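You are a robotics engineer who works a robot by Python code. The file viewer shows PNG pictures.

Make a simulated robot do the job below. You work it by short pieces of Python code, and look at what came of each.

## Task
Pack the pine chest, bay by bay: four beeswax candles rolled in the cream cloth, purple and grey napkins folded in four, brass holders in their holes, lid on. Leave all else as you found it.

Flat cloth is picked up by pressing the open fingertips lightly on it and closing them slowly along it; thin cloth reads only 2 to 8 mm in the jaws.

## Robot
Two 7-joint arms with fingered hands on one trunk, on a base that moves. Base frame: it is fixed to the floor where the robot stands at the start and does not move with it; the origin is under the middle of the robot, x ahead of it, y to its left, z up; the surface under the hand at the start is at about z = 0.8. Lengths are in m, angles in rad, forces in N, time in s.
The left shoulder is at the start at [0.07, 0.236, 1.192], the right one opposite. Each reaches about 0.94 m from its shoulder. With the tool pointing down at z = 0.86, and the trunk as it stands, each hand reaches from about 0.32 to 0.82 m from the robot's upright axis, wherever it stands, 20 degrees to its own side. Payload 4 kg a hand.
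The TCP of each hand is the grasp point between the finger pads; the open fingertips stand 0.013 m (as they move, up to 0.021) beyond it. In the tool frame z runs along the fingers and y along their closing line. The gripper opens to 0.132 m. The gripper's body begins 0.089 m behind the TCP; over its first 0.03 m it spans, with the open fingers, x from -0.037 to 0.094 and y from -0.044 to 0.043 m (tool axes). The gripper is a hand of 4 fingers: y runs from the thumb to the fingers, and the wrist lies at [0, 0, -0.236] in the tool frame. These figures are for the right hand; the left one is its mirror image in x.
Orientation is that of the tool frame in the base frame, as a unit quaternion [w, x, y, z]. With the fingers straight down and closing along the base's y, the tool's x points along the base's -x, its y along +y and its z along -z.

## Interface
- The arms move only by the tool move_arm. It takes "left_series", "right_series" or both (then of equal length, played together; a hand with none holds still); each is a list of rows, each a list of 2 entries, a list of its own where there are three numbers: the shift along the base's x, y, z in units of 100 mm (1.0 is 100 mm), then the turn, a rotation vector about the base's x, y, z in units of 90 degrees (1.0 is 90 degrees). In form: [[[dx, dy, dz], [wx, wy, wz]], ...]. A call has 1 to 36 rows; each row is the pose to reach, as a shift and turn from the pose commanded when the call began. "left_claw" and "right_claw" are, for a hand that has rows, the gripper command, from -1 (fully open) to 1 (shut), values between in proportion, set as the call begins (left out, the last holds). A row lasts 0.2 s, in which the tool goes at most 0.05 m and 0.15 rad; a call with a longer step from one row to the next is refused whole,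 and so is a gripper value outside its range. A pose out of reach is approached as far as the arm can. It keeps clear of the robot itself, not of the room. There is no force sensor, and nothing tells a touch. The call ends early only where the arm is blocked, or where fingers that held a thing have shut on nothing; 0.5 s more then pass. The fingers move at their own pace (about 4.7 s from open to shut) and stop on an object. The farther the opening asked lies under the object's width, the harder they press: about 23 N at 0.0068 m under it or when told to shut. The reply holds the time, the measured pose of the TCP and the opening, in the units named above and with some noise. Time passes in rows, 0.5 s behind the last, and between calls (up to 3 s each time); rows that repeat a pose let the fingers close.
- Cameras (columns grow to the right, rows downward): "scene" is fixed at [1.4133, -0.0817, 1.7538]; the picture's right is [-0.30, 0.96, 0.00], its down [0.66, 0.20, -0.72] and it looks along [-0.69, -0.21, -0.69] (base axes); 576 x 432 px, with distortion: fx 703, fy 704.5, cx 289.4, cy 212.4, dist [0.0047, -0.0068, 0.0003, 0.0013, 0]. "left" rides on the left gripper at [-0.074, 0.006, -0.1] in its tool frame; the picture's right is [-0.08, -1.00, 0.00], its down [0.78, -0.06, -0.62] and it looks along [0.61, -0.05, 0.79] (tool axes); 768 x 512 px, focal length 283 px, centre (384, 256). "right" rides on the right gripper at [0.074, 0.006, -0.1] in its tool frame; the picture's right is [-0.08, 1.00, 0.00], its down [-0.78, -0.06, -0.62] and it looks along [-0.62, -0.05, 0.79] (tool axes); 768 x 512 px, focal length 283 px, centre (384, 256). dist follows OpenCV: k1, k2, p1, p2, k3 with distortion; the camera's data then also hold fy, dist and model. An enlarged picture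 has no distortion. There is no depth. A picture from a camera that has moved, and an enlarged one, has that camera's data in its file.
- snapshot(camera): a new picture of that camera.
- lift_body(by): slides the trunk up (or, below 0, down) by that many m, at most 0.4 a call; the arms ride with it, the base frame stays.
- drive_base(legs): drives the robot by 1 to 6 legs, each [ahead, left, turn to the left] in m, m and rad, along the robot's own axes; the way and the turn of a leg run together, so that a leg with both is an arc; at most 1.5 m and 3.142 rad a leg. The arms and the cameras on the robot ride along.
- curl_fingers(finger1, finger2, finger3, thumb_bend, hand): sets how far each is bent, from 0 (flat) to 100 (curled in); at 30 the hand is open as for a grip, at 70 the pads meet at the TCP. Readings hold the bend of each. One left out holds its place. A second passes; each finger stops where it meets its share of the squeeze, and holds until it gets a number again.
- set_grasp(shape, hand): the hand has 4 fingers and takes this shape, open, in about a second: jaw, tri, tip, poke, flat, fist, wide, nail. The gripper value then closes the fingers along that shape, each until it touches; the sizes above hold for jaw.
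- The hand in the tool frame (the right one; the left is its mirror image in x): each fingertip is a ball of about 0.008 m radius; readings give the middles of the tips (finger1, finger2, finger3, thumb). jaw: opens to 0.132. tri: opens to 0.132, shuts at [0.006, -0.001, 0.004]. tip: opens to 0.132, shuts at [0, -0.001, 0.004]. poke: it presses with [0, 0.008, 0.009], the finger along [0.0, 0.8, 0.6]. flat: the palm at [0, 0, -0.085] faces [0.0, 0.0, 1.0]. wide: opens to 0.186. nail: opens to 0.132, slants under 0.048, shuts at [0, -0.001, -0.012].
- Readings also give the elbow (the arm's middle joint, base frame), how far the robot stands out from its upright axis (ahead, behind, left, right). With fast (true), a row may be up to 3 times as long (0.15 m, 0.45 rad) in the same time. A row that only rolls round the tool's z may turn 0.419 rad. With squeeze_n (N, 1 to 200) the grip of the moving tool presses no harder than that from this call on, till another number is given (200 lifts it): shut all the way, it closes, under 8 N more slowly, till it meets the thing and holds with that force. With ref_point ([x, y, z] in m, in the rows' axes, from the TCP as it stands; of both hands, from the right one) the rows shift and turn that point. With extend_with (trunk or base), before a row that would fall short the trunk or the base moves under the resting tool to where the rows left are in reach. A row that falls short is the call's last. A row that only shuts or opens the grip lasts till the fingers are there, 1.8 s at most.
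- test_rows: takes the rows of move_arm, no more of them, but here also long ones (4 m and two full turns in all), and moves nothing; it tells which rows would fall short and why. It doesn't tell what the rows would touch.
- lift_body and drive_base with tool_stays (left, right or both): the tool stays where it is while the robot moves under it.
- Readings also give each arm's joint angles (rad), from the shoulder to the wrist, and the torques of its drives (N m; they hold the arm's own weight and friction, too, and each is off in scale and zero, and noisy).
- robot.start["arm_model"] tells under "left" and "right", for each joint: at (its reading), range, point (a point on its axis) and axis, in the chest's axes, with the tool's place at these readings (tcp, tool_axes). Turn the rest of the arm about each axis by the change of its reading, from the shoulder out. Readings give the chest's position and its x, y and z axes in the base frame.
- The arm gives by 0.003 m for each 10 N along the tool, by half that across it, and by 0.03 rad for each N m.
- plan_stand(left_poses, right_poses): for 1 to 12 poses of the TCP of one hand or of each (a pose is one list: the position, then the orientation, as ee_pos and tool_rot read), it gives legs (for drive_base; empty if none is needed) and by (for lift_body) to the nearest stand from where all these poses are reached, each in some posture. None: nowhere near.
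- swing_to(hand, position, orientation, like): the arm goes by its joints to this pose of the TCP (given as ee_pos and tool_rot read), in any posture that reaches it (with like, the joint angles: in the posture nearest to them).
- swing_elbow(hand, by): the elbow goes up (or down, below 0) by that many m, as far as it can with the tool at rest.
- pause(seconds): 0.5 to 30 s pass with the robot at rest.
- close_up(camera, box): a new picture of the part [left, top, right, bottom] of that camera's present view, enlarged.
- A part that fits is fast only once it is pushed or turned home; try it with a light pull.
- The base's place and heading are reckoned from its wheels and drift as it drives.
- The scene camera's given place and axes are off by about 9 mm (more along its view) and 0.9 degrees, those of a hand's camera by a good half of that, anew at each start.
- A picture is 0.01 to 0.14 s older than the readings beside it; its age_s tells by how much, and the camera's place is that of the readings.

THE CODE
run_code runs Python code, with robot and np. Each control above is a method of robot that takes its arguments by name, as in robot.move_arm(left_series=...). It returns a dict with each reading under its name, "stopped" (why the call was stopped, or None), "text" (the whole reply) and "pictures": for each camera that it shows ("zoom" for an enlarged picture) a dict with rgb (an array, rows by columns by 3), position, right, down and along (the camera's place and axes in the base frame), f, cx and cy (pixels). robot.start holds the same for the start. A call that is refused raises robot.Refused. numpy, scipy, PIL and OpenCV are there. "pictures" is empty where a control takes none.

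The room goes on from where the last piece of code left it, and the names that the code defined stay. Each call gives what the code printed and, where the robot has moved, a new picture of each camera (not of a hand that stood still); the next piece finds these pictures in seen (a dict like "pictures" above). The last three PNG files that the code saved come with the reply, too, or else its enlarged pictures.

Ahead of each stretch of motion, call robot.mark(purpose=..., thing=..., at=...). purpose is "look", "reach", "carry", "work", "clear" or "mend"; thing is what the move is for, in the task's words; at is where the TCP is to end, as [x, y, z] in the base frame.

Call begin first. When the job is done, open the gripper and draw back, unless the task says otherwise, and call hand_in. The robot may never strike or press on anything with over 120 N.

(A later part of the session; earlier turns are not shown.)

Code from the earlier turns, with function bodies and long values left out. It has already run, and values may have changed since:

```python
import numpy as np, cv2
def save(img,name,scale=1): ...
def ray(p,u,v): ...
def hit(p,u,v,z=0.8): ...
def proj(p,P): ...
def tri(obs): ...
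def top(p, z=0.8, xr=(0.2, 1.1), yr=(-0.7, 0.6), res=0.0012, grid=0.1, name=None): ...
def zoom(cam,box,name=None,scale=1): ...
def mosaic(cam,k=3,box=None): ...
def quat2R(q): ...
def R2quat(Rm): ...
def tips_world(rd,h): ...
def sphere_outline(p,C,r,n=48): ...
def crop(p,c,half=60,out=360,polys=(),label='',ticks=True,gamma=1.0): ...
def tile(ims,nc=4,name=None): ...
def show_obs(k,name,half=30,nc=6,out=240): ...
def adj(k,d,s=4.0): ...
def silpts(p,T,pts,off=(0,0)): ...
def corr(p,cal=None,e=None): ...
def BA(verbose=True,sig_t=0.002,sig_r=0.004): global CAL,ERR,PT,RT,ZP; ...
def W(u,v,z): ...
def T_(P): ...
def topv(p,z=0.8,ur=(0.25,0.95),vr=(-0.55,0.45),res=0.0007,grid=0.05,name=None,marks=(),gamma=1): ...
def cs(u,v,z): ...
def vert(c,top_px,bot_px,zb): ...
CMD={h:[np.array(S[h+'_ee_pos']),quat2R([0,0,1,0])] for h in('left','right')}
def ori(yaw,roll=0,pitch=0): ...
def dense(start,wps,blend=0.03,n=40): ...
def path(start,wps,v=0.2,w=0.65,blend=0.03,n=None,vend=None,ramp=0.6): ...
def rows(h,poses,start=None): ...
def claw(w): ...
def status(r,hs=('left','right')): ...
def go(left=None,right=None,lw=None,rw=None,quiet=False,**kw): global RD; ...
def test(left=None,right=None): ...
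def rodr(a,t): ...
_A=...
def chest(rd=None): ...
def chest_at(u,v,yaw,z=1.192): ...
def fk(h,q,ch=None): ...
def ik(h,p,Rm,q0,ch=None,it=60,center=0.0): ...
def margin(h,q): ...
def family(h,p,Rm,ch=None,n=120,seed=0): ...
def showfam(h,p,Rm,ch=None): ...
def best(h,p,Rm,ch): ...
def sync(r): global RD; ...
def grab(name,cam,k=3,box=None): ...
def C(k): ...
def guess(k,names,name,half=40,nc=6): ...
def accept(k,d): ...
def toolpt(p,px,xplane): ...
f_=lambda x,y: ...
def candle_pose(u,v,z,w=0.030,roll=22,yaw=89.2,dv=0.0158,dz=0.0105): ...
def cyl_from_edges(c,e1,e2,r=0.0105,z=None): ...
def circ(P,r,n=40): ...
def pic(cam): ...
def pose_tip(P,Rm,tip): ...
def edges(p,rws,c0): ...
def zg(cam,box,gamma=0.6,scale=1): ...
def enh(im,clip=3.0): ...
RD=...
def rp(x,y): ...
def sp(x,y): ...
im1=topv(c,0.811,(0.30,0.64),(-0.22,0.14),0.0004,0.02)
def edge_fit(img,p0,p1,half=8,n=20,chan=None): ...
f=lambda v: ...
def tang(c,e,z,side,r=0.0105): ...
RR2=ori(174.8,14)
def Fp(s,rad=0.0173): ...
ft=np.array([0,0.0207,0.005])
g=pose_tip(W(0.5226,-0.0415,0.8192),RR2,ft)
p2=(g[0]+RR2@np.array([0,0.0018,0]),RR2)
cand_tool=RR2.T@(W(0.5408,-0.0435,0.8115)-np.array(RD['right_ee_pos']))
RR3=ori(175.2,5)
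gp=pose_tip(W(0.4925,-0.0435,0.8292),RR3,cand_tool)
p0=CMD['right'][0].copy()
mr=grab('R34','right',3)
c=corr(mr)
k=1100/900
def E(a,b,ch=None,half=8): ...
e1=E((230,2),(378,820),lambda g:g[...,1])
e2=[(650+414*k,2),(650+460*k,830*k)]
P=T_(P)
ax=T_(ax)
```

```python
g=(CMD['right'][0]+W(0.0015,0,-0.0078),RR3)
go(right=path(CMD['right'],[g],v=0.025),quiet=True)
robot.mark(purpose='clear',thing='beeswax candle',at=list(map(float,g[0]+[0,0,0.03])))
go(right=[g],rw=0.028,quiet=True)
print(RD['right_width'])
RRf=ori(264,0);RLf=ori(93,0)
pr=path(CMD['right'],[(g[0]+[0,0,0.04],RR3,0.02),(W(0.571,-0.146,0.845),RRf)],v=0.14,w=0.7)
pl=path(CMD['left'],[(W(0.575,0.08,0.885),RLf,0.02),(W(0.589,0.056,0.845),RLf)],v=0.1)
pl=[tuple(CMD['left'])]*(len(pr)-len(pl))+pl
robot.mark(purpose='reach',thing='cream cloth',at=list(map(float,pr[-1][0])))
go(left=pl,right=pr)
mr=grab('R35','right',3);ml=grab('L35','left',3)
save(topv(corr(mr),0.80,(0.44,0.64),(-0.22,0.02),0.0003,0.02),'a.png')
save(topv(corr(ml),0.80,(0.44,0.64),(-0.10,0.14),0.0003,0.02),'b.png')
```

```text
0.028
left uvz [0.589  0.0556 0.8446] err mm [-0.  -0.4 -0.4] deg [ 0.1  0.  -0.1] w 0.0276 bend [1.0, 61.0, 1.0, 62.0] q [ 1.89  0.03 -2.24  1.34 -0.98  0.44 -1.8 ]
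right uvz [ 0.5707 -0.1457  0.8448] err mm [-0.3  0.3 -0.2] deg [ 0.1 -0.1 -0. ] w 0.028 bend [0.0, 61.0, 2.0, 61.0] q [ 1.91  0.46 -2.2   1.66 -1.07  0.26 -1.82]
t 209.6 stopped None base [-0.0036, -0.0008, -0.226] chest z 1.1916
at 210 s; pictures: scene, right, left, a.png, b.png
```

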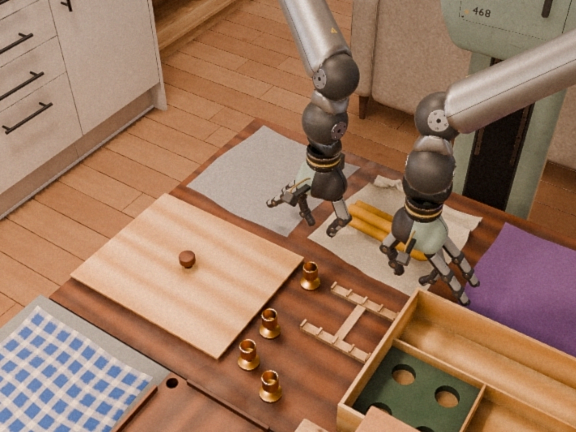

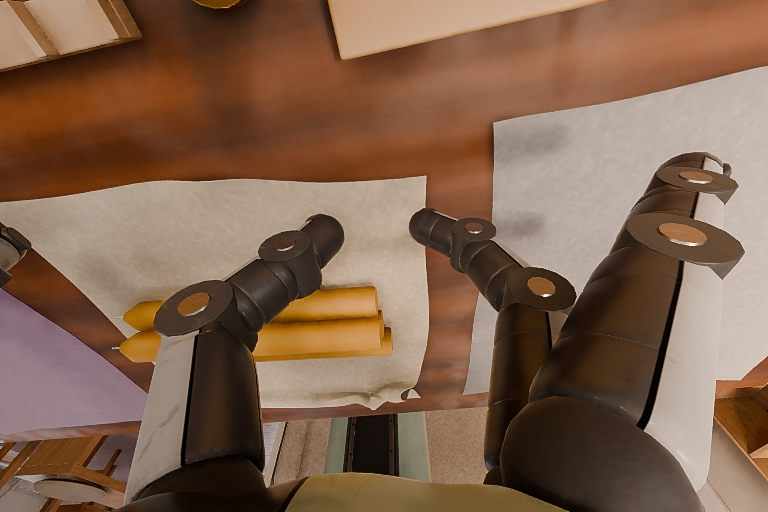

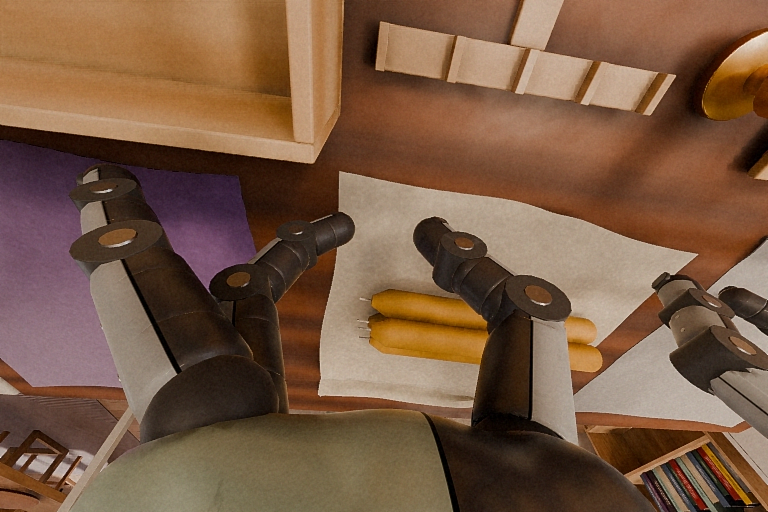

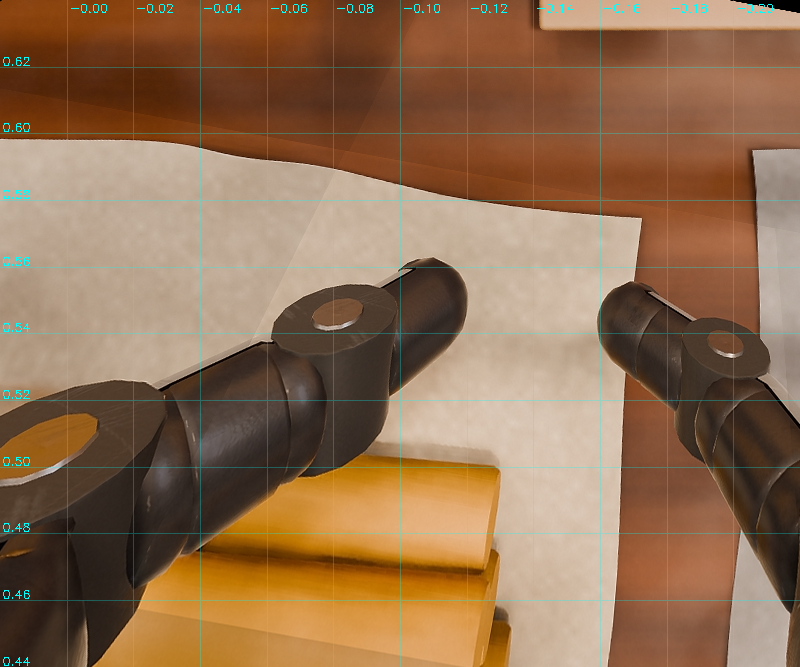

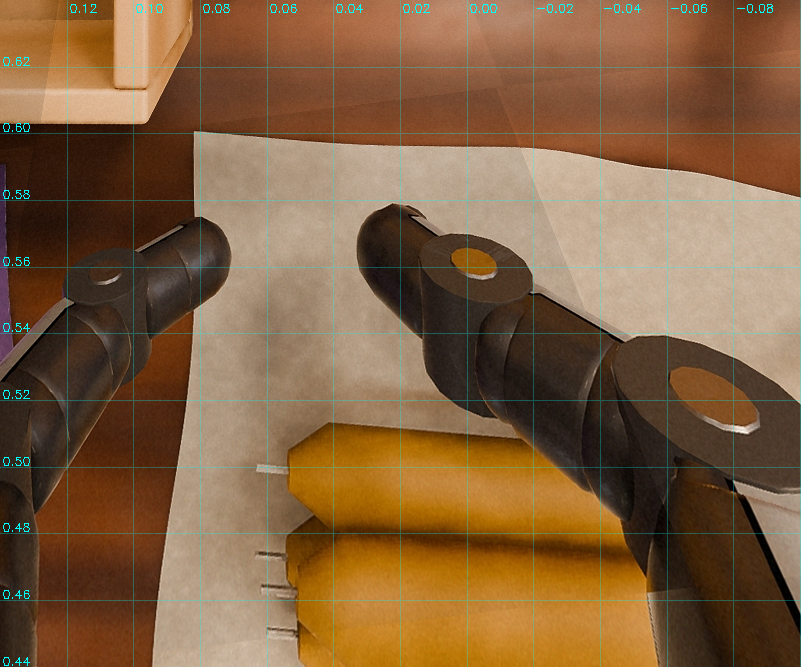

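```python
gl=(W(0.589,0.0555,0.8128),RLf);gr=(W(0.5688,-0.147,0.8138),RRf)
robot.mark(purpose='reach',thing='cream cloth',at=list(map(float,gr[0])))
pl=path(CMD['left'],[gl],v=0.06);pr=path(CMD['right'],[gr],v=0.06,n=len(pl))
go(left=pl,right=pr)
print(T_(tips_world(RD,'left')),T_(tips_world(RD,'right')))
def shift_rows(h,d,n=5,extra=1,dz=0):
    p,Rm=CMD[h];y=Rm[:,1].copy();y[2]=0;y/=np.linalg.norm(y)
    return [(p+(y*d+np.array([0,0,dz]))*min(1,(i+1)/n),Rm) for i in range(n+extra)]
robot.mark(purpose='work',thing='cream cloth',at=list(map(float,gr[0])))
go(left=shift_rows('left',-0.013),right=shift_rows('right',-0.013),lw=0,rw=0,squeeze_n=12)
print(T_(tips_world(RD,'left')),T_(tips_world(RD,'right')))
tile([zg('left',[270,140,500,300],0.8),zg('right',[270,140,500,300],0.8)],2,'a.png')
```

```text
left uvz [0.5889 0.0554 0.8136] err mm [-0.1 -0.1  0.8] deg [ 0.1 -0.1 -0.1] w 0.028 bend [1.0, 62.0, 1.0, 62.0] q [ 1.8   0.03 -2.22  1.3  -1.    0.38 -1.84]
right uvz [ 0.5684 -0.1473  0.8152] err mm [-0.4 -0.3  1.4] deg [ 0.  -0.1 -0. ] w 0.028 bend [0.0, 62.0, 2.0, 61.0] q [ 1.85  0.46 -2.22  1.64 -1.04  0.22 -1.83]
t 211.1 stopped None base [-0.0036, -0.0008, -0.226] chest z 1.1906
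[[0.6064 0.1582 0.8262]
 [0.5875 0.0774 0.8086]
 [0.5607 0.1572 0.8259]
 [0.5904 0.032  0.8107]] [[ 0.5795 -0.2526  0.8273]
 [ 0.5656 -0.1691  0.81  ]
 [ 0.5347 -0.2458  0.8274]
 [ 0.5704 -0.1238  0.8129]]
left uvz [0.5893 0.0415 0.8143] err mm [-0.4 -1.   1.5] deg [ 0.1 -0.1 -0.2] w 0.0 bend [1.0, 70.0, 1.0, 70.0] q [ 1.8  -0.   -2.21  1.27 -1.01  0.39 -1.83]
right uvz [ 0.5693 -0.134   0.8162] err mm [-0.9  0.1  2.4] deg [ 0.1 -0.1 -0. ] w 0.0 bend [0.0, 70.0, 2.0, 70.0] q [ 1.84  0.43 -2.2   1.62 -1.04  0.22 -1.81]
t 212.8 stopped None base [-0.0036, -0.0007, -0.226] chest z 1.1908
[[0.6071 0.1444 0.8269]
 [0.5887 0.0493 0.808 ]
 [0.5614 0.1435 0.8266]
 [0.5891 0.032  0.8096]] [[ 0.5804 -0.2392  0.8281]
 [ 0.5685 -0.1414  0.8098]
 [ 0.5356 -0.2325  0.8282]
 [ 0.5708 -0.1239  0.8123]]
at 213 s; pictures: scene, right, left, a.png
```

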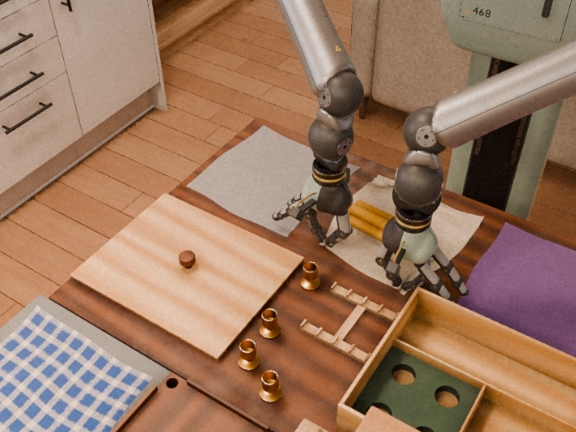

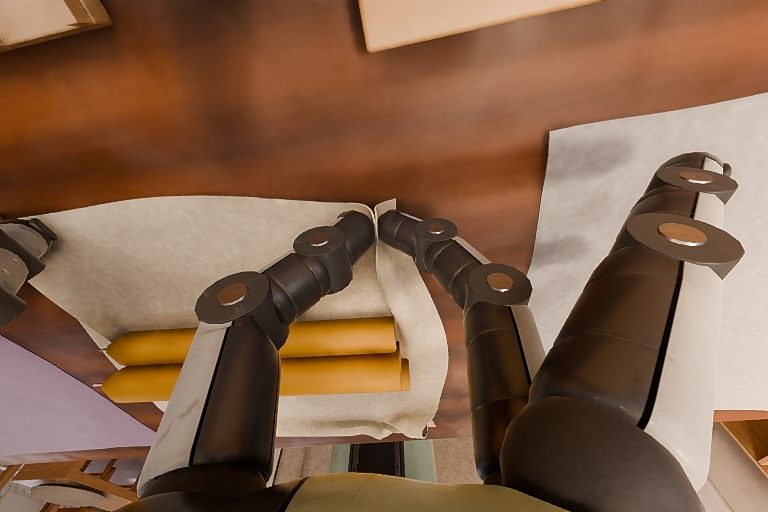

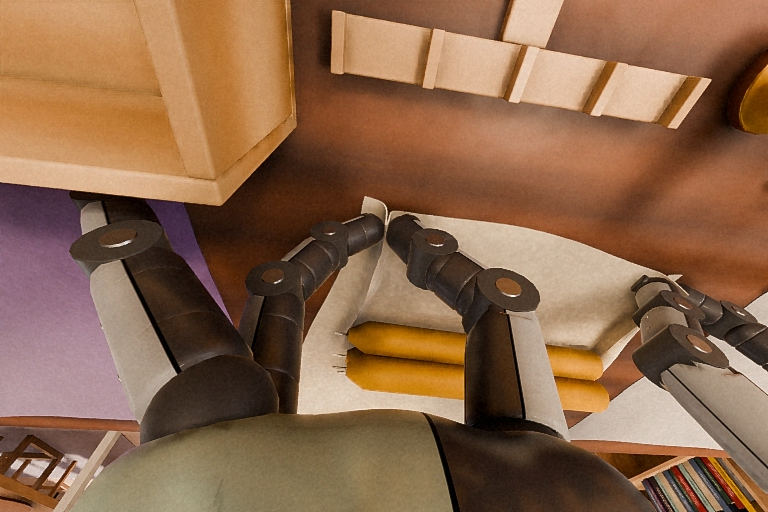

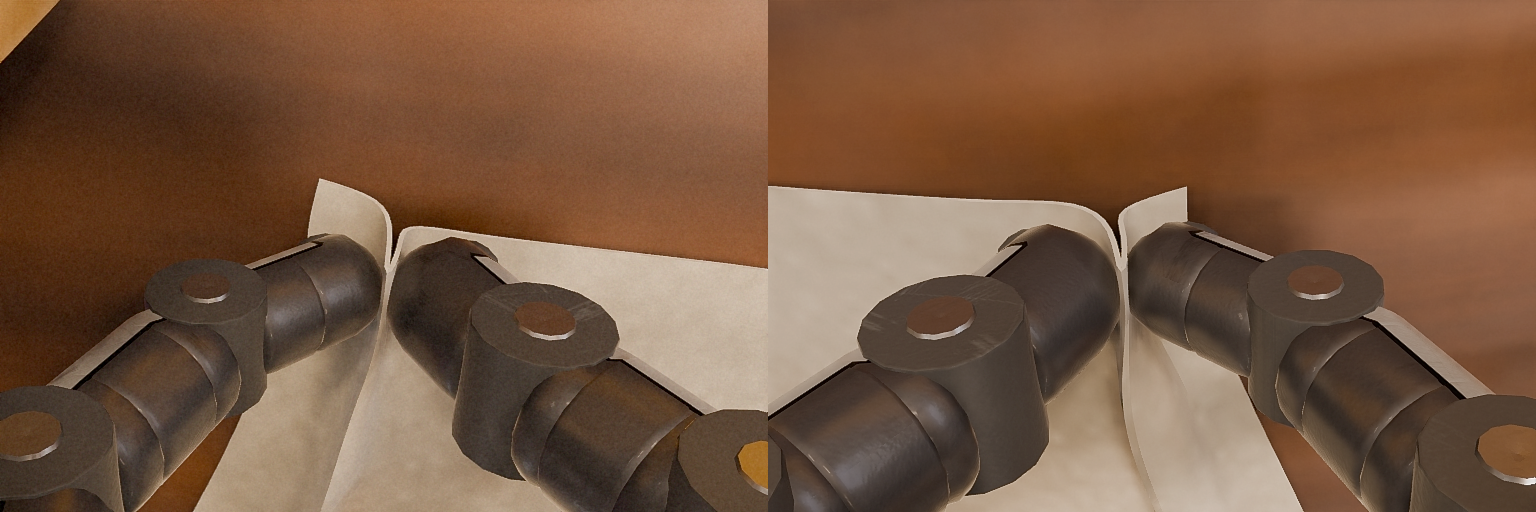

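```python
pt=np.array([0,-0.001,0.0045])
dA=np.array([np.cos(np.radians(-4.8)),np.sin(np.radians(-4.8)),0]);dB=np.array([-dA[1],dA[0],0])
def flap(h,prof,C,spread,yaws,pitches):
    out=[]
    for (a,z),s,yw,pc in zip(prof,spread,yaws,pitches):
        P=C+dA*a/1000+dB*s/1000+[0,0,z/1000]
        out.append(pose_tip(W(*P),ori(yw,0,pc),pt)+(0.02,))
    return out
pl0=T_(CMD['left'][0]+CMD['left'][1]@pt);pr0=T_(CMD['right'][0]+CMD['right'][1]@pt)
O3=np.array([0.504,-0.043,0.8115])
CL=O3+dB*((pl0-O3)@dB);CR=O3+dB*((pr0-O3)@dB)
print((pl0-CL)@dA,(pr0-CR)@dA)
profL=[(72,14),(50,40),(10,54),(-18,46),(-31,29)];profR=[(68,14),(47,38),(9,51),(-17,44),(-29.5,29)]
sp=np.array([1,4,7,8,8]);pc=np.array([0,6,16,25,30])
wl=flap('left',profL,CL,sp,[93,91,88,86,85],-pc);wr=flap('right',profR,CR,-sp,[264,264,265,265,265],pc)
pl=path(CMD['left'],wl,v=0.075);pr=path(CMD['right'],wr,v=0.075,n=len(pl))
print(len(pl));test(left=pl,right=pr)
save(im1,'a.png',0.1)
```

```text
0.07835964348205515 0.07356842686429566
13
every row is in reach
left fingertips at the last pose, as now bent (base frame): [[0.526, 0.015, 0.867], [0.482, -0.069, 0.839], [0.49, 0.03, 0.844], [0.475, -0.085, 0.841]]
right fingertips at the last pose, as now bent (base frame): [[0.386, -0.358, 0.866], [0.409, -0.265, 0.839], [0.349, -0.342, 0.843], [0.415, -0.248, 0.841]]
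at 213 s; pictures: scene, a.png
```

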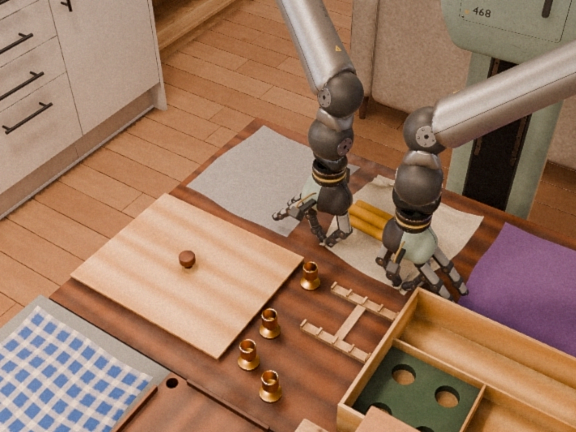

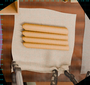

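```python
robot.mark(purpose='work',thing='cream cloth',at=list(map(float,pr[-1][0])))
go(left=pl,right=pr)
save(zg('scene',[310,170,490,300],0.9,1.5),'a.png')
tile([zg('left',[220,60,620,330],0.8),zg('right',[150,60,550,330],0.8)],2,'b.png')
```

```text
left uvz [0.4778 0.0575 0.8454] err mm [-1.5 -2.3  1. ] deg [-0.4  0.1 -0.1] w 0.0 bend [27.0, 71.0, 27.0, 70.0] q [ 1.94  0.16 -2.19  2.18 -1.02 -0.51 -1.35]
right uvz [ 0.464  -0.1309  0.8459] err mm [-0.5  2.4  1.5] deg [0.5 0.1 0.3] w 0.0 bend [27.0, 70.0, 26.0, 70.0] q [ 1.93  0.41 -2.24  2.37 -1.19 -0.6  -1.1 ]
t 215.9 stopped None base [-0.0036, -0.0008, -0.226] chest z 1.1914
at 218 s; pictures: scene, right, left, a.png, b.png
```

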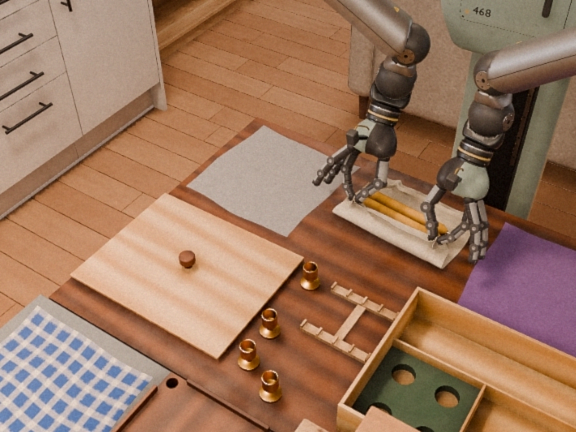

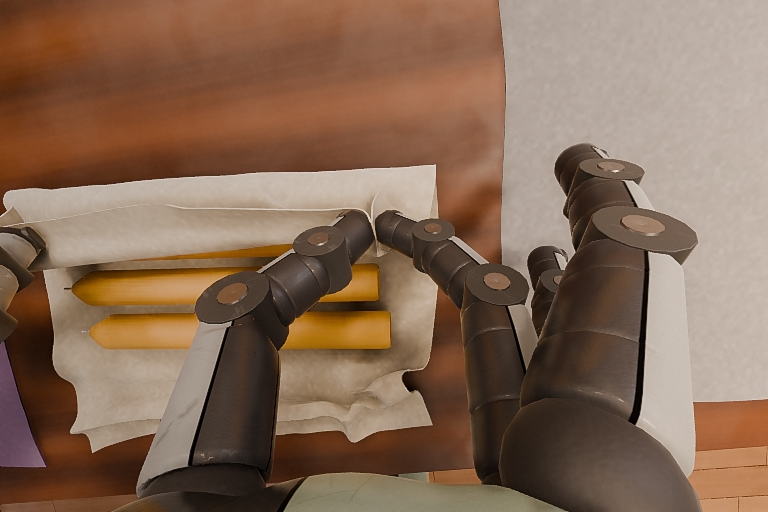

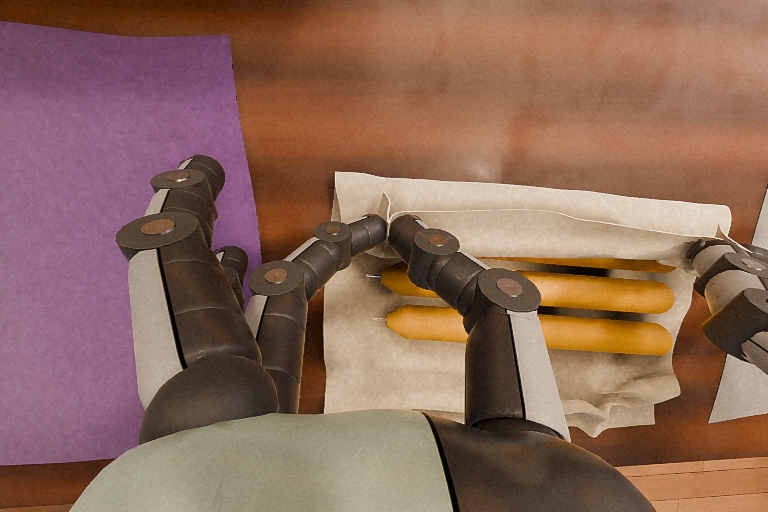

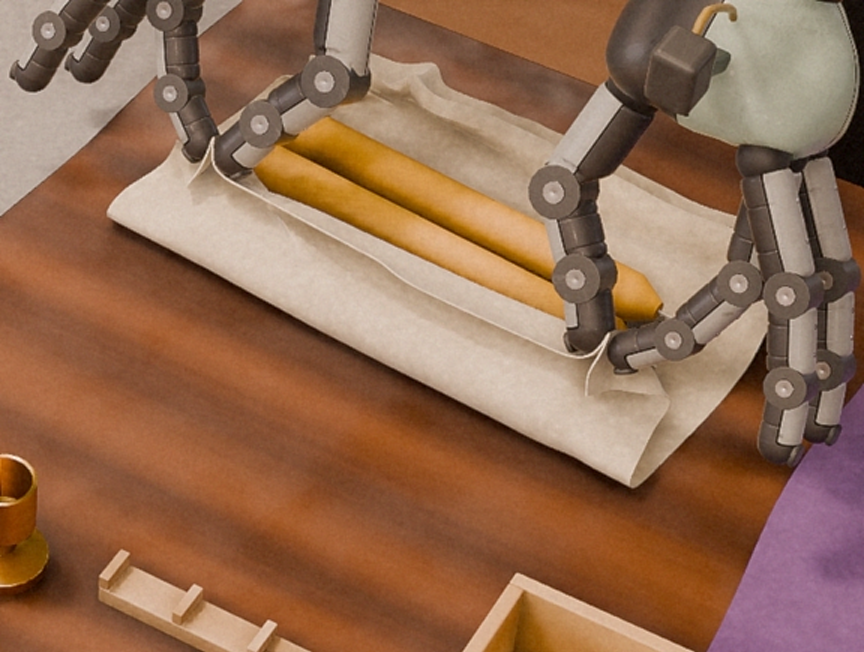

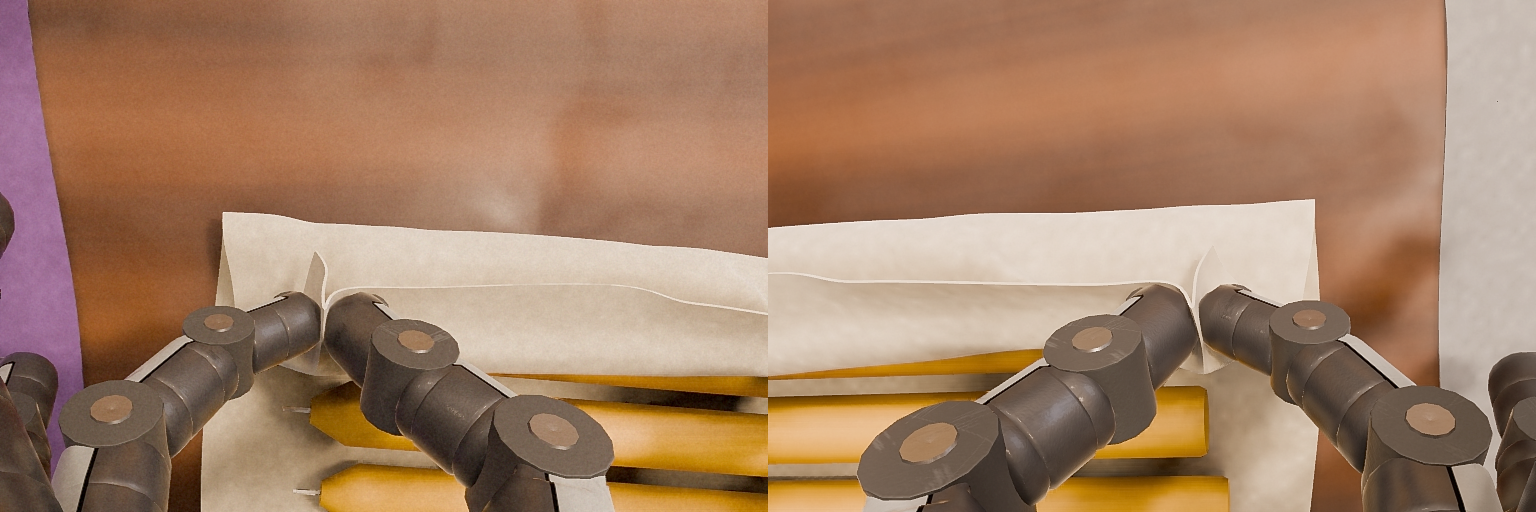

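```python
mr=grab('R36','right',3);ml=grab('L36','left',3);ms=grab('S36','scene',4,[310,160,500,290])
save(topv(corr(mr),0.8115,(0.30,0.56),(-0.20,0.12),0.0003,0.02),'a.png')
save(topv(corr(ml),0.8115,(0.30,0.56),(-0.20,0.12),0.0003,0.02),'b.png')
save(topv(corr(ms),0.8115,(0.30,0.56),(-0.20,0.12),0.0003,0.02),'c.png')
print(T_(tips_world(RD,'left')),T_(tips_world(RD,'right')))
```

```text
[[0.5065 0.1317 0.853 ]
 [0.4813 0.0627 0.8403]
 [0.4677 0.1359 0.8298]
 [0.4781 0.0461 0.842 ]] [[ 0.4795 -0.2108  0.8545]
 [ 0.467  -0.1372  0.8408]
 [ 0.4397 -0.2078  0.8305]
 [ 0.4672 -0.1209  0.8428]]
at 234 s; pictures: a.png, b.png, c.png
```

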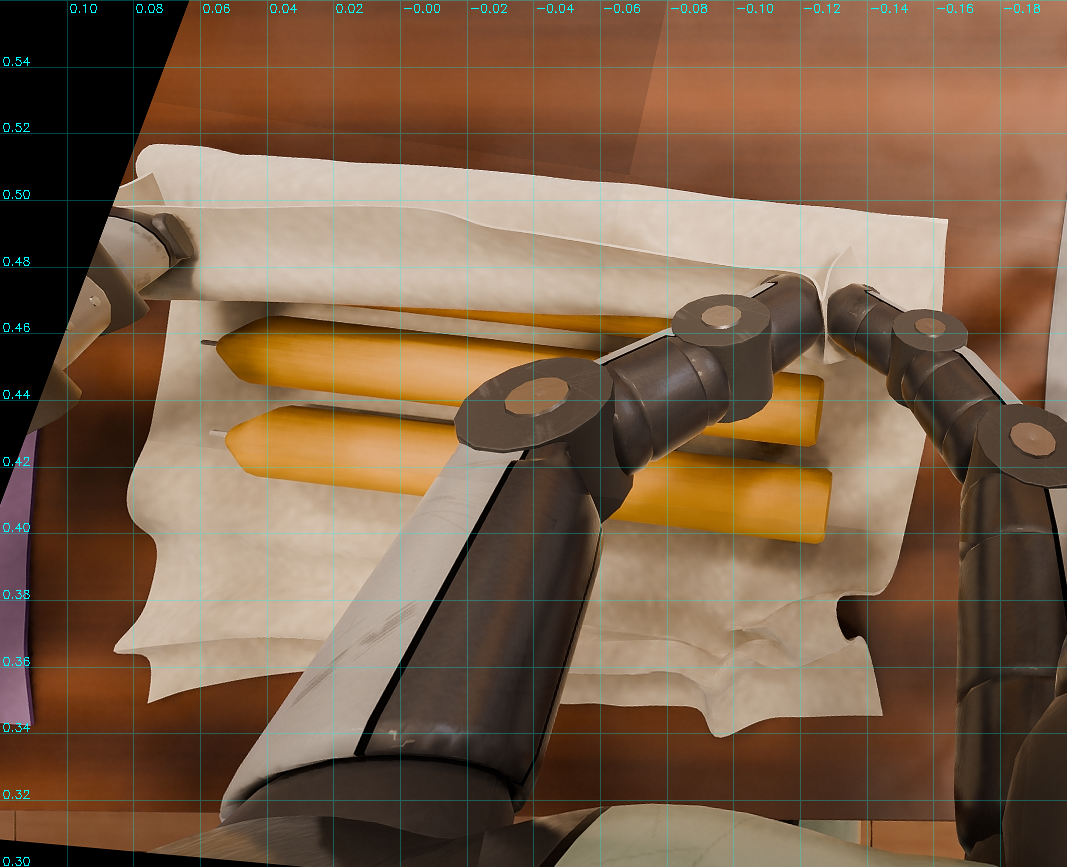

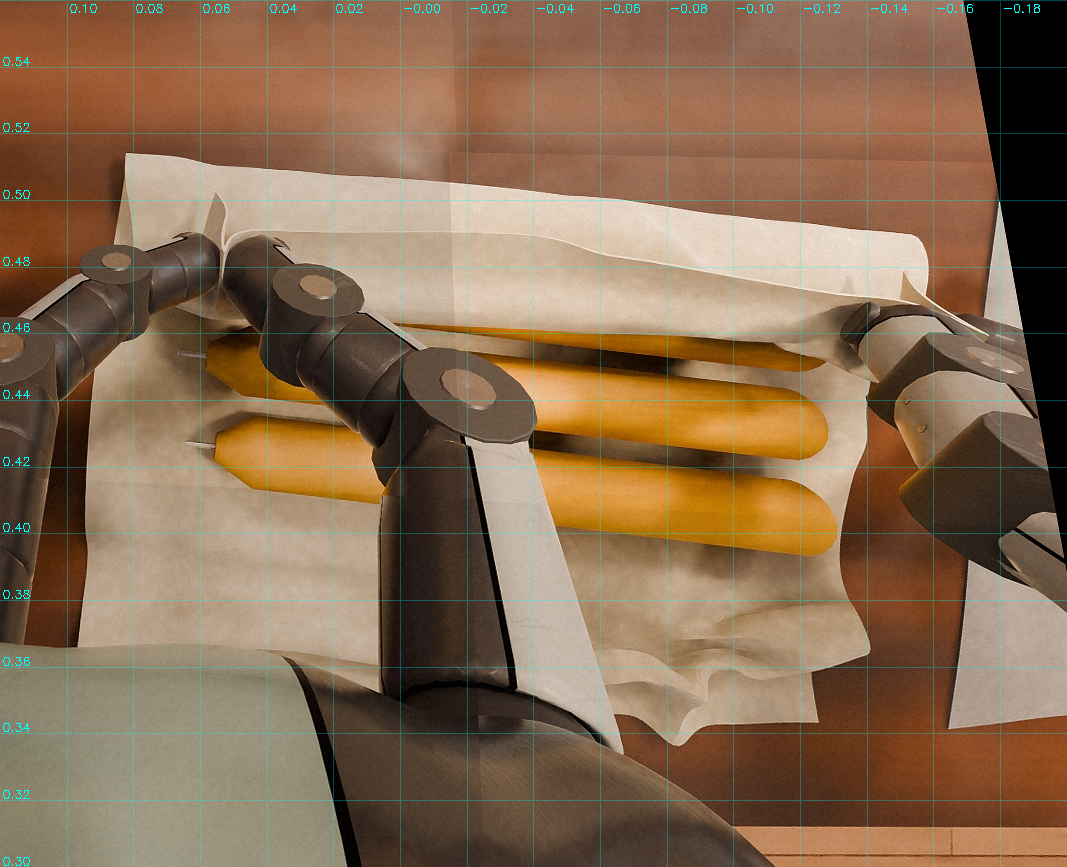

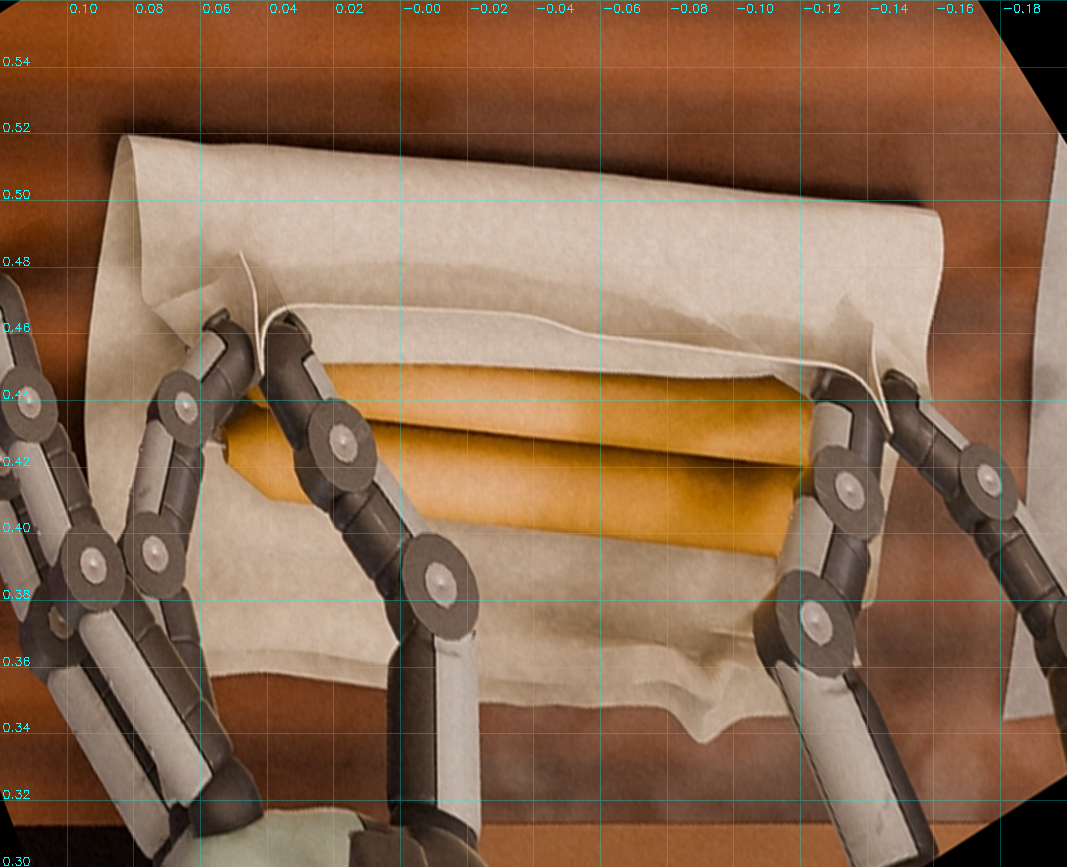

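```python
pl1=T_(CMD['left'][0]+CMD['left'][1]@pt);pr1=T_(CMD['right'][0]+CMD['right'][1]@pt)
print(pl1,pr1)
for pc in (60,50,45):
    gl=pose_tip(W(*(pl1+dA*-0.036+[0,0,0.002])),ori(85,0,-pc),pt);gr=pose_tip(W(*(pr1+dA*-0.036+[0,0,0.002])),ori(265,0,pc),pt)
    pl=path(CMD['left'],[gl],v=0.03,w=0.4);pr=path(CMD['right'],[gr],v=0.03,w=0.4,n=len(pl))
    print(pc,len(pl));test(left=pl,right=pr)
print(_A['left']['rng'])
save(im1,'a.png',0.1)
```

```text
[0.4814 0.0586 0.8405] [ 0.4669 -0.1324  0.8405]
60 10
left hand would fall short: row 6, 7, 8, 9, 10 (row 6: the arm would meet the other arm; short by 0.004 m and 0.052 rad; another posture of the arm reaches the last pose; with extend_with the robot looks for a place from which the rows are in reach)
right hand would fall short: row 7, 8, 9, 10 (row 7: joint 3, 4, 5 at its end (1 is at the shoulder); short by 0.008 m and 0.105 rad; another posture of the arm reaches the last pose; with extend_with the robot looks for a place from which the rows are in reach)
left fingertips at the last pose, as now bent (base frame): [[0.483, 0.005, 0.863], [0.449, -0.058, 0.842], [0.462, 0.013, 0.823], [0.441, -0.073, 0.843]]
right fingertips at the last pose, as now bent (base frame): [[0.36, -0.321, 0.863], [0.377, -0.25, 0.842], [0.339, -0.313, 0.823], [0.381, -0.235, 0.843]]
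50 10
left hand would fall short: row 8, 9, 10 (row 8: the arm would meet the other arm; short by 0.005 m and 0.035 rad; another posture of the arm reaches the last pose; with extend_with the robot looks for a place from which the rows are in reach)
right hand would fall short: row 9, 10 (row 9: joint 2, 3, 4, 5 at its end (1 is at the shoulder); short by 0.005 m and 0.052 rad; another posture of the arm reaches the last pose; with extend_with the robot looks for a place from which the rows are in reach)
left fingertips at the last pose, as now bent (base frame): [[0.486, 0.004, 0.861], [0.448, -0.058, 0.842], [0.459, 0.014, 0.825], [0.441, -0.073, 0.843]]
right fingertips at the last pose, as now bent (base frame): [[0.364, -0.322, 0.86], [0.377, -0.25, 0.842], [0.336, -0.312, 0.825], [0.381, -0.235, 0.843]]
45 10
every row is in reach
left fingertips at the last pose, as now bent (base frame): [[0.488, 0.003, 0.859], [0.448, -0.058, 0.842], [0.457, 0.015, 0.827], [0.441, -0.073, 0.843]]
right fingertips at the last pose, as now bent (base frame): [[0.365, -0.323, 0.859], [0.377, -0.25, 0.842], [0.335, -0.311, 0.827], [0.381, -0.235, 0.843]]
[[-1.1519  2.9671]
 [-0.4014  2.5656]
 [-2.5656  2.5656]
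 [ 0.0349  2.5133]
 [-1.4661  1.4661]
 [-2.0071  2.0071]
 [-3.002   3.002 ]]
at 238 s; pictures: scene, a.png
```

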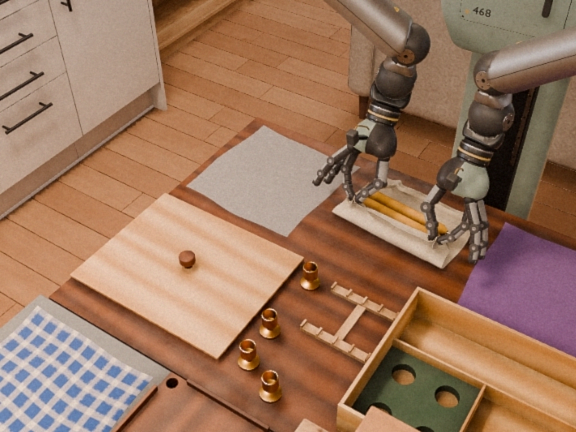

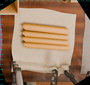

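```python
poses={'inner':lambda h:(pose_tip(W(*((pl1 if h=='left' else pr1)+dA*-0.036+[0,0,0.002])),ori(85,0,-62) if h=='left' else ori(265,0,62),pt)),
'near':lambda h:(pose_tip(W(0.35,0.07,0.81),ori(87,0,-25),pt) if h=='left' else pose_tip(W(0.345,-0.12,0.81),ori(267,0,25),pt)),
'top':lambda h:(pose_tip(W(0.43,0.07,0.91),ori(87,0,0),pt) if h=='left' else pose_tip(W(0.42,-0.12,0.91),ori(267,0,0),pt)),
'end':lambda h:(pose_tip(W(0.545,0.06,0.825),ori(85,0,25),pt) if h=='left' else pose_tip(W(0.53,-0.135,0.825),ori(265,0,-25),pt))}
for back,z in((0.0,1.192),(0.08,1.192),(0.12,1.192),(0.12,1.12),(0.16,1.12)):
    ch=chest_at(-back,0,3,z)
    print(back,z,{k:[round(best(h,*f(h),ch)[0],2) for h in('left','right')] for k,f in poses.items()})
ch=chest_at(-0.10,0,3,1.192)
for k,f in poses.items(): print(k,[np.round(best(h,*f(h),ch)[1],2) for h in('left','right')])
save(im1,'a.png',0.1)
```

```text
0.0 1.192 {'inner': [-0.04, 0.08], 'near': [0.1, -0.02], 'top': [0.29, 0.21], 'end': [-0.0, 0.19]}
0.08 1.192 {'inner': [0.02, 0.24], 'near': [0.24, 0.15], 'top': [0.3, 0.22], 'end': [-0.08, -0.03]}
0.12 1.192 {'inner': [0.44, 0.34], 'near': [0.26, 0.2], 'top': [0.31, 0.24], 'end': [-0.12, -0.07]}
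0.12 1.12 {'inner': [0.06, 0.2], 'near': [0.25, 0.16], 'top': [0.3, 0.2], 'end': [-0.11, -0.07]}
0.16 1.12 {'inner': [0.45, 0.29], 'near': [0.27, 0.2], 'top': [0.32, 0.22], 'end': [-0.16, -0.11]}
inner [array([ 1.44,  0.37, -2.01,  2.08, -0.98, -1.42, -1.8 ]), array([-0.17,  0.12, -0.65,  2.23,  1.06, -0.76,  1.13])]
near [array([ 1.71,  0.26, -2.03,  2.15, -1.22, -0.54, -1.39]), array([ 1.73,  0.48, -2.1 ,  2.31, -1.27, -0.61, -1.24])]
top [array([ 1.97,  0.2 , -2.05,  1.61, -1.16,  0.38, -1.85]), array([ 1.98,  0.51, -2.03,  1.83, -1.24,  0.28, -1.76])]
end [array([ 1.64, -0.31, -2.55,  0.52, -1.28,  1.26, -2.43]), array([ 1.7 ,  0.01, -2.55,  0.76, -1.15,  1.16, -2.25])]
at 238 s; pictures: a.png
```

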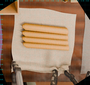

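```python
s=robot.snapshot(camera='scene')['pictures']['scene'];s['cam']='scene';cs=corr(s)
print('sofa leg',T_(hit(cs,363,118,0)),'sofa shadow',T_(hit(cs,570,195,0)),T_(hit(cs,440,135,0)))
save(s['rgb'],'a.png',1.5)
```

```text
sofa leg [-0.8458 -0.759   0.    ] sofa shadow [-0.8297  0.1298 -0.    ] [-0.9116 -0.433   0.    ]
at 242 s; pictures: a.png
```

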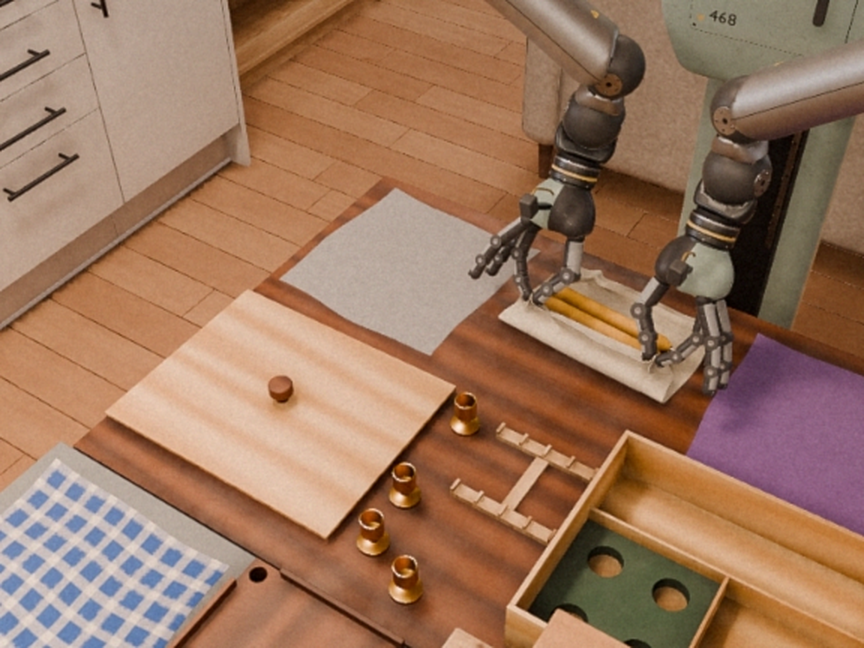

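```python
robot.mark(purpose='work',thing='cream cloth',at=list(map(float,CMD['right'][0])))
old={h:list(CMD[h]) for h in CMD}
r=robot.drive_base(legs=[[-0.11,0,0]],tool_stays='both')
print(r['stopped']);status(r);sync(r)
for pc in (62,55,50):
    gl=pose_tip(W(*(pl1+dA*-0.036+[0,0,0.002])),ori(85,0,-pc),pt);gr=pose_tip(W(*(pr1+dA*-0.036+[0,0,0.002])),ori(265,0,pc),pt)
    pl=path(CMD['left'],[gl],v=0.03,w=0.4);pr=path(CMD['right'],[gr],v=0.03,w=0.4,n=len(pl))
    print(pc,len(pl));test(left=pl,right=pr)
save(zg('scene',[310,170,490,300],0.9,1.2),'a.png')
```

```text
None
left uvz [0.4761 0.0578 0.8455] err mm [-3.2 -2.1  1.1] deg [-0.2  0.3 -0.2] w 0.0 bend [27.0, 71.0, 27.0, 70.0] q [ 1.91  0.2  -2.22  1.85 -0.86 -0.35 -1.7 ]
right uvz [ 0.4625 -0.1308  0.8457] err mm [-2.1  2.4  1.3] deg [0.3 0.2 0.3] w 0.0 bend [27.0, 70.0, 26.0, 70.0] q [ 1.91  0.47 -2.22  2.03 -1.02 -0.46 -1.52]
t 245.3 stopped None base [-0.1097, 0.0254, -0.226] chest z 1.1925
62 11
right hand would fall short: row 9, 10, 11 (row 9: joint 3, 5 at its end (1 is at the shoulder); short by 0.004 m and 0.052 rad; another posture of the arm reaches the last pose; with extend_with the robot looks for a place from which the rows are in reach)
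left fingertips at the last pose, as now bent (base frame): [[0.483, 0.006, 0.863], [0.449, -0.057, 0.842], [0.463, 0.013, 0.822], [0.441, -0.073, 0.843]]
right fingertips at the last pose, as now bent (base frame): [[0.36, -0.321, 0.863], [0.378, -0.251, 0.842], [0.34, -0.313, 0.822], [0.382, -0.235, 0.843]]
55 9
every row is in reach
left fingertips at the last pose, as now bent (base frame): [[0.485, 0.005, 0.861], [0.449, -0.057, 0.841], [0.461, 0.014, 0.824], [0.442, -0.073, 0.843]]
right fingertips at the last pose, as now bent (base frame): [[0.362, -0.322, 0.861], [0.378, -0.251, 0.841], [0.338, -0.312, 0.824], [0.382, -0.235, 0.843]]
50 9
every row is in reach
left fingertips at the last pose, as now bent (base frame): [[0.487, 0.004, 0.86], [0.449, -0.057, 0.841], [0.459, 0.015, 0.825], [0.442, -0.073, 0.843]]
right fingertips at the last pose, as now bent (base frame): [[0.364, -0.323, 0.86], [0.378, -0.251, 0.841], [0.337, -0.312, 0.825], [0.382, -0.235, 0.843]]
at 247 s; pictures: scene, a.png
```

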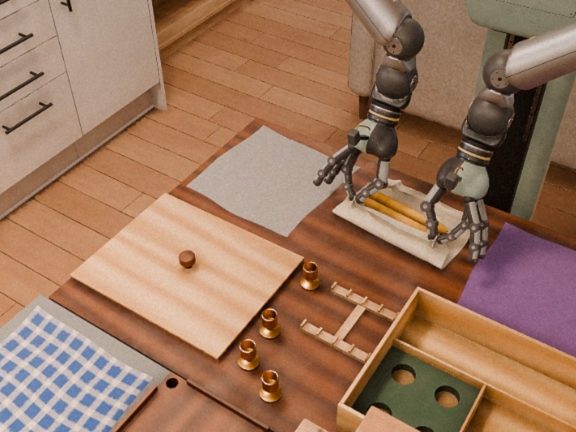

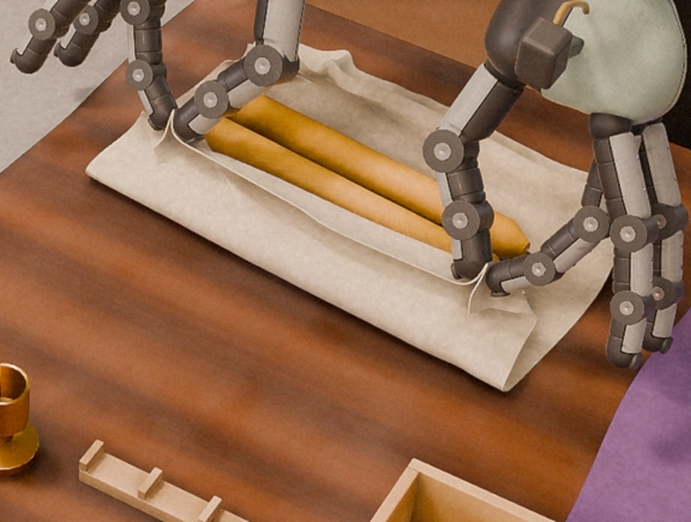

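```python
pc=55
gl=pose_tip(W(*(pl1+dA*-0.034-dB*0.003+[0,0,0.002])),ori(85,0,-pc),pt);gr=pose_tip(W(*(pr1+dA*-0.034+dB*0.003+[0,0,0.002])),ori(265,0,pc),pt)
pl=path(CMD['left'],[gl],v=0.022,w=0.4);pr=path(CMD['right'],[gr],v=0.022,w=0.4,n=len(pl))
robot.mark(purpose='work',thing='cream cloth',at=list(map(float,gr[0])))
go(left=pl,right=pr)
save(zg('scene',[310,170,490,300],0.9,1.5),'a.png')
tile([zg('left',[220,60,620,330],0.8),zg('right',[150,60,550,330],0.8)],2,'b.png')
```

```text
left uvz [0.444  0.0601 0.8439] err mm [ 0.3  0.3 -1.2] deg [-0.3  0.2 -0.1] w 0.0 bend [27.0, 71.0, 27.0, 70.0] q [ 1.71  0.19 -2.22  2.07 -1.09 -1.11 -1.41]
right uvz [ 0.4306 -0.1257  0.8454] err mm [1.1 1.6 0.3] deg [ 0.3 -0.2 -0. ] w 0.0 bend [27.0, 70.0, 26.0, 70.0] q [ 1.83 -0.01 -2.49  2.19 -1.46 -0.98 -0.53]
t 250.2 stopped None base [-0.1095, 0.0254, -0.226] chest z 1.1923
at 252 s; pictures: scene, right, left, a.png, b.png
```

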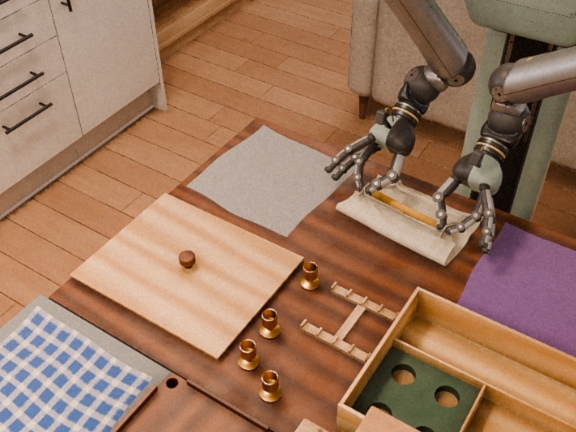

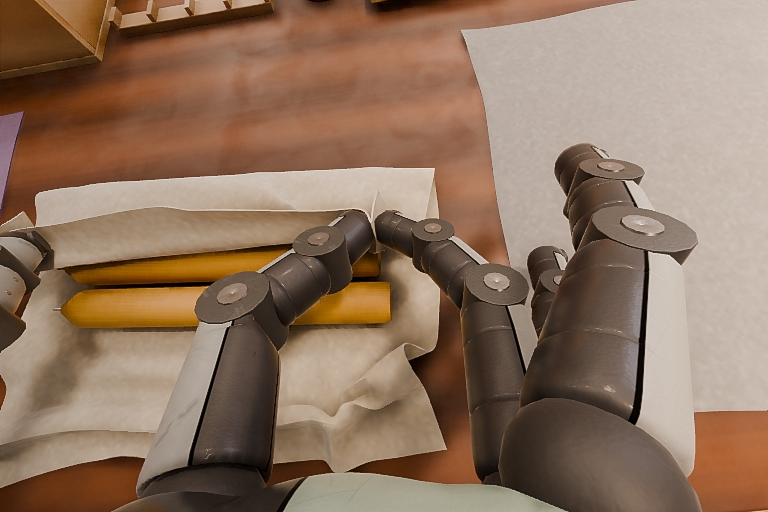

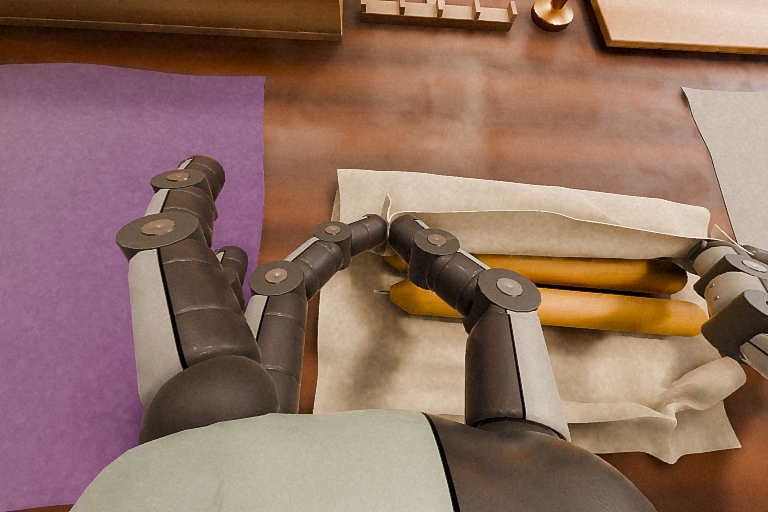

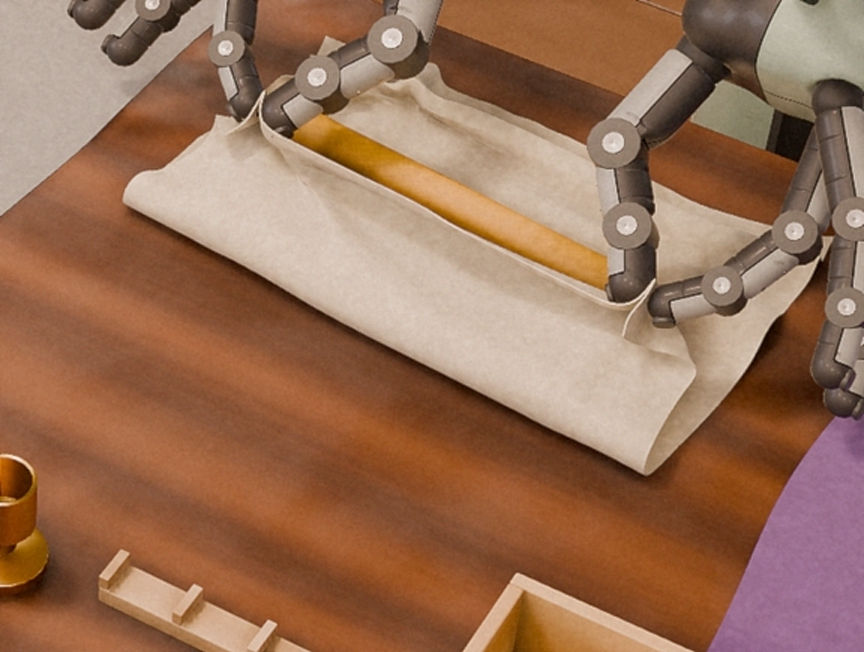

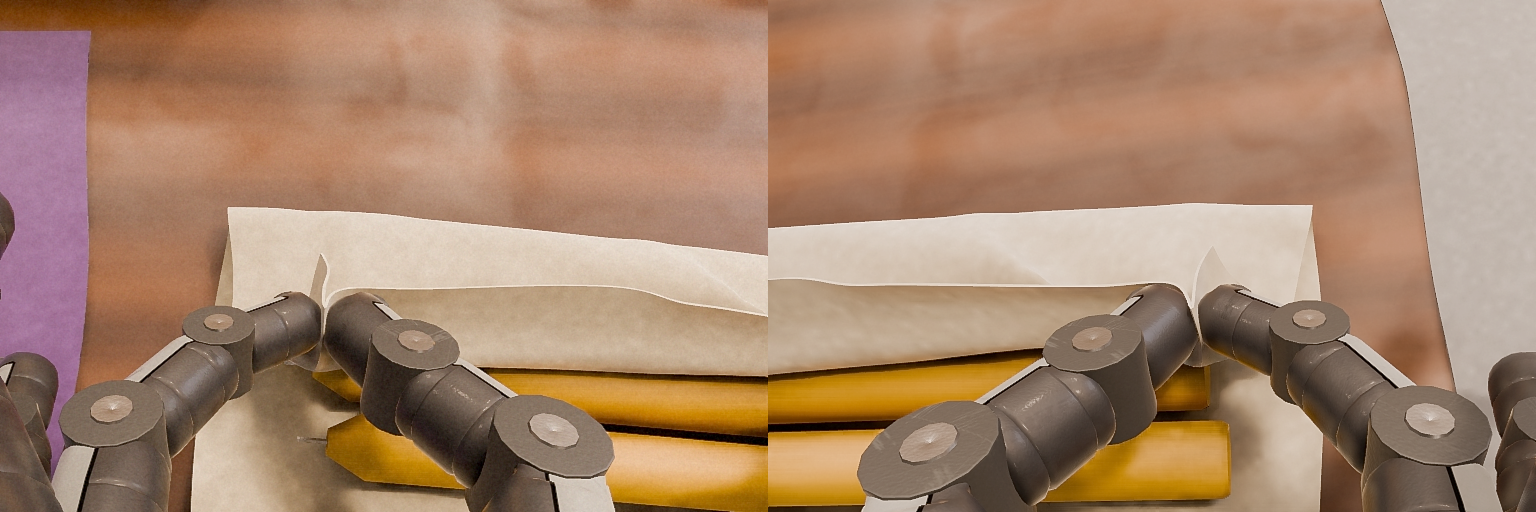

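```python
mr=grab('R37','right',3);ml=grab('L37','left',3);ms=grab('S37','scene',4,[310,160,500,290])
save(topv(corr(mr),0.80,(0.28,0.54),(-0.20,0.12),0.0003,0.02),'a.png')
save(topv(corr(ml),0.80,(0.28,0.54),(-0.20,0.12),0.0003,0.02),'b.png')
save(topv(corr(ms),0.8115,(0.30,0.56),(-0.20,0.12),0.0003,0.02),'c.png')
```

```text
at 268 s; pictures: a.png, b.png, c.png
```

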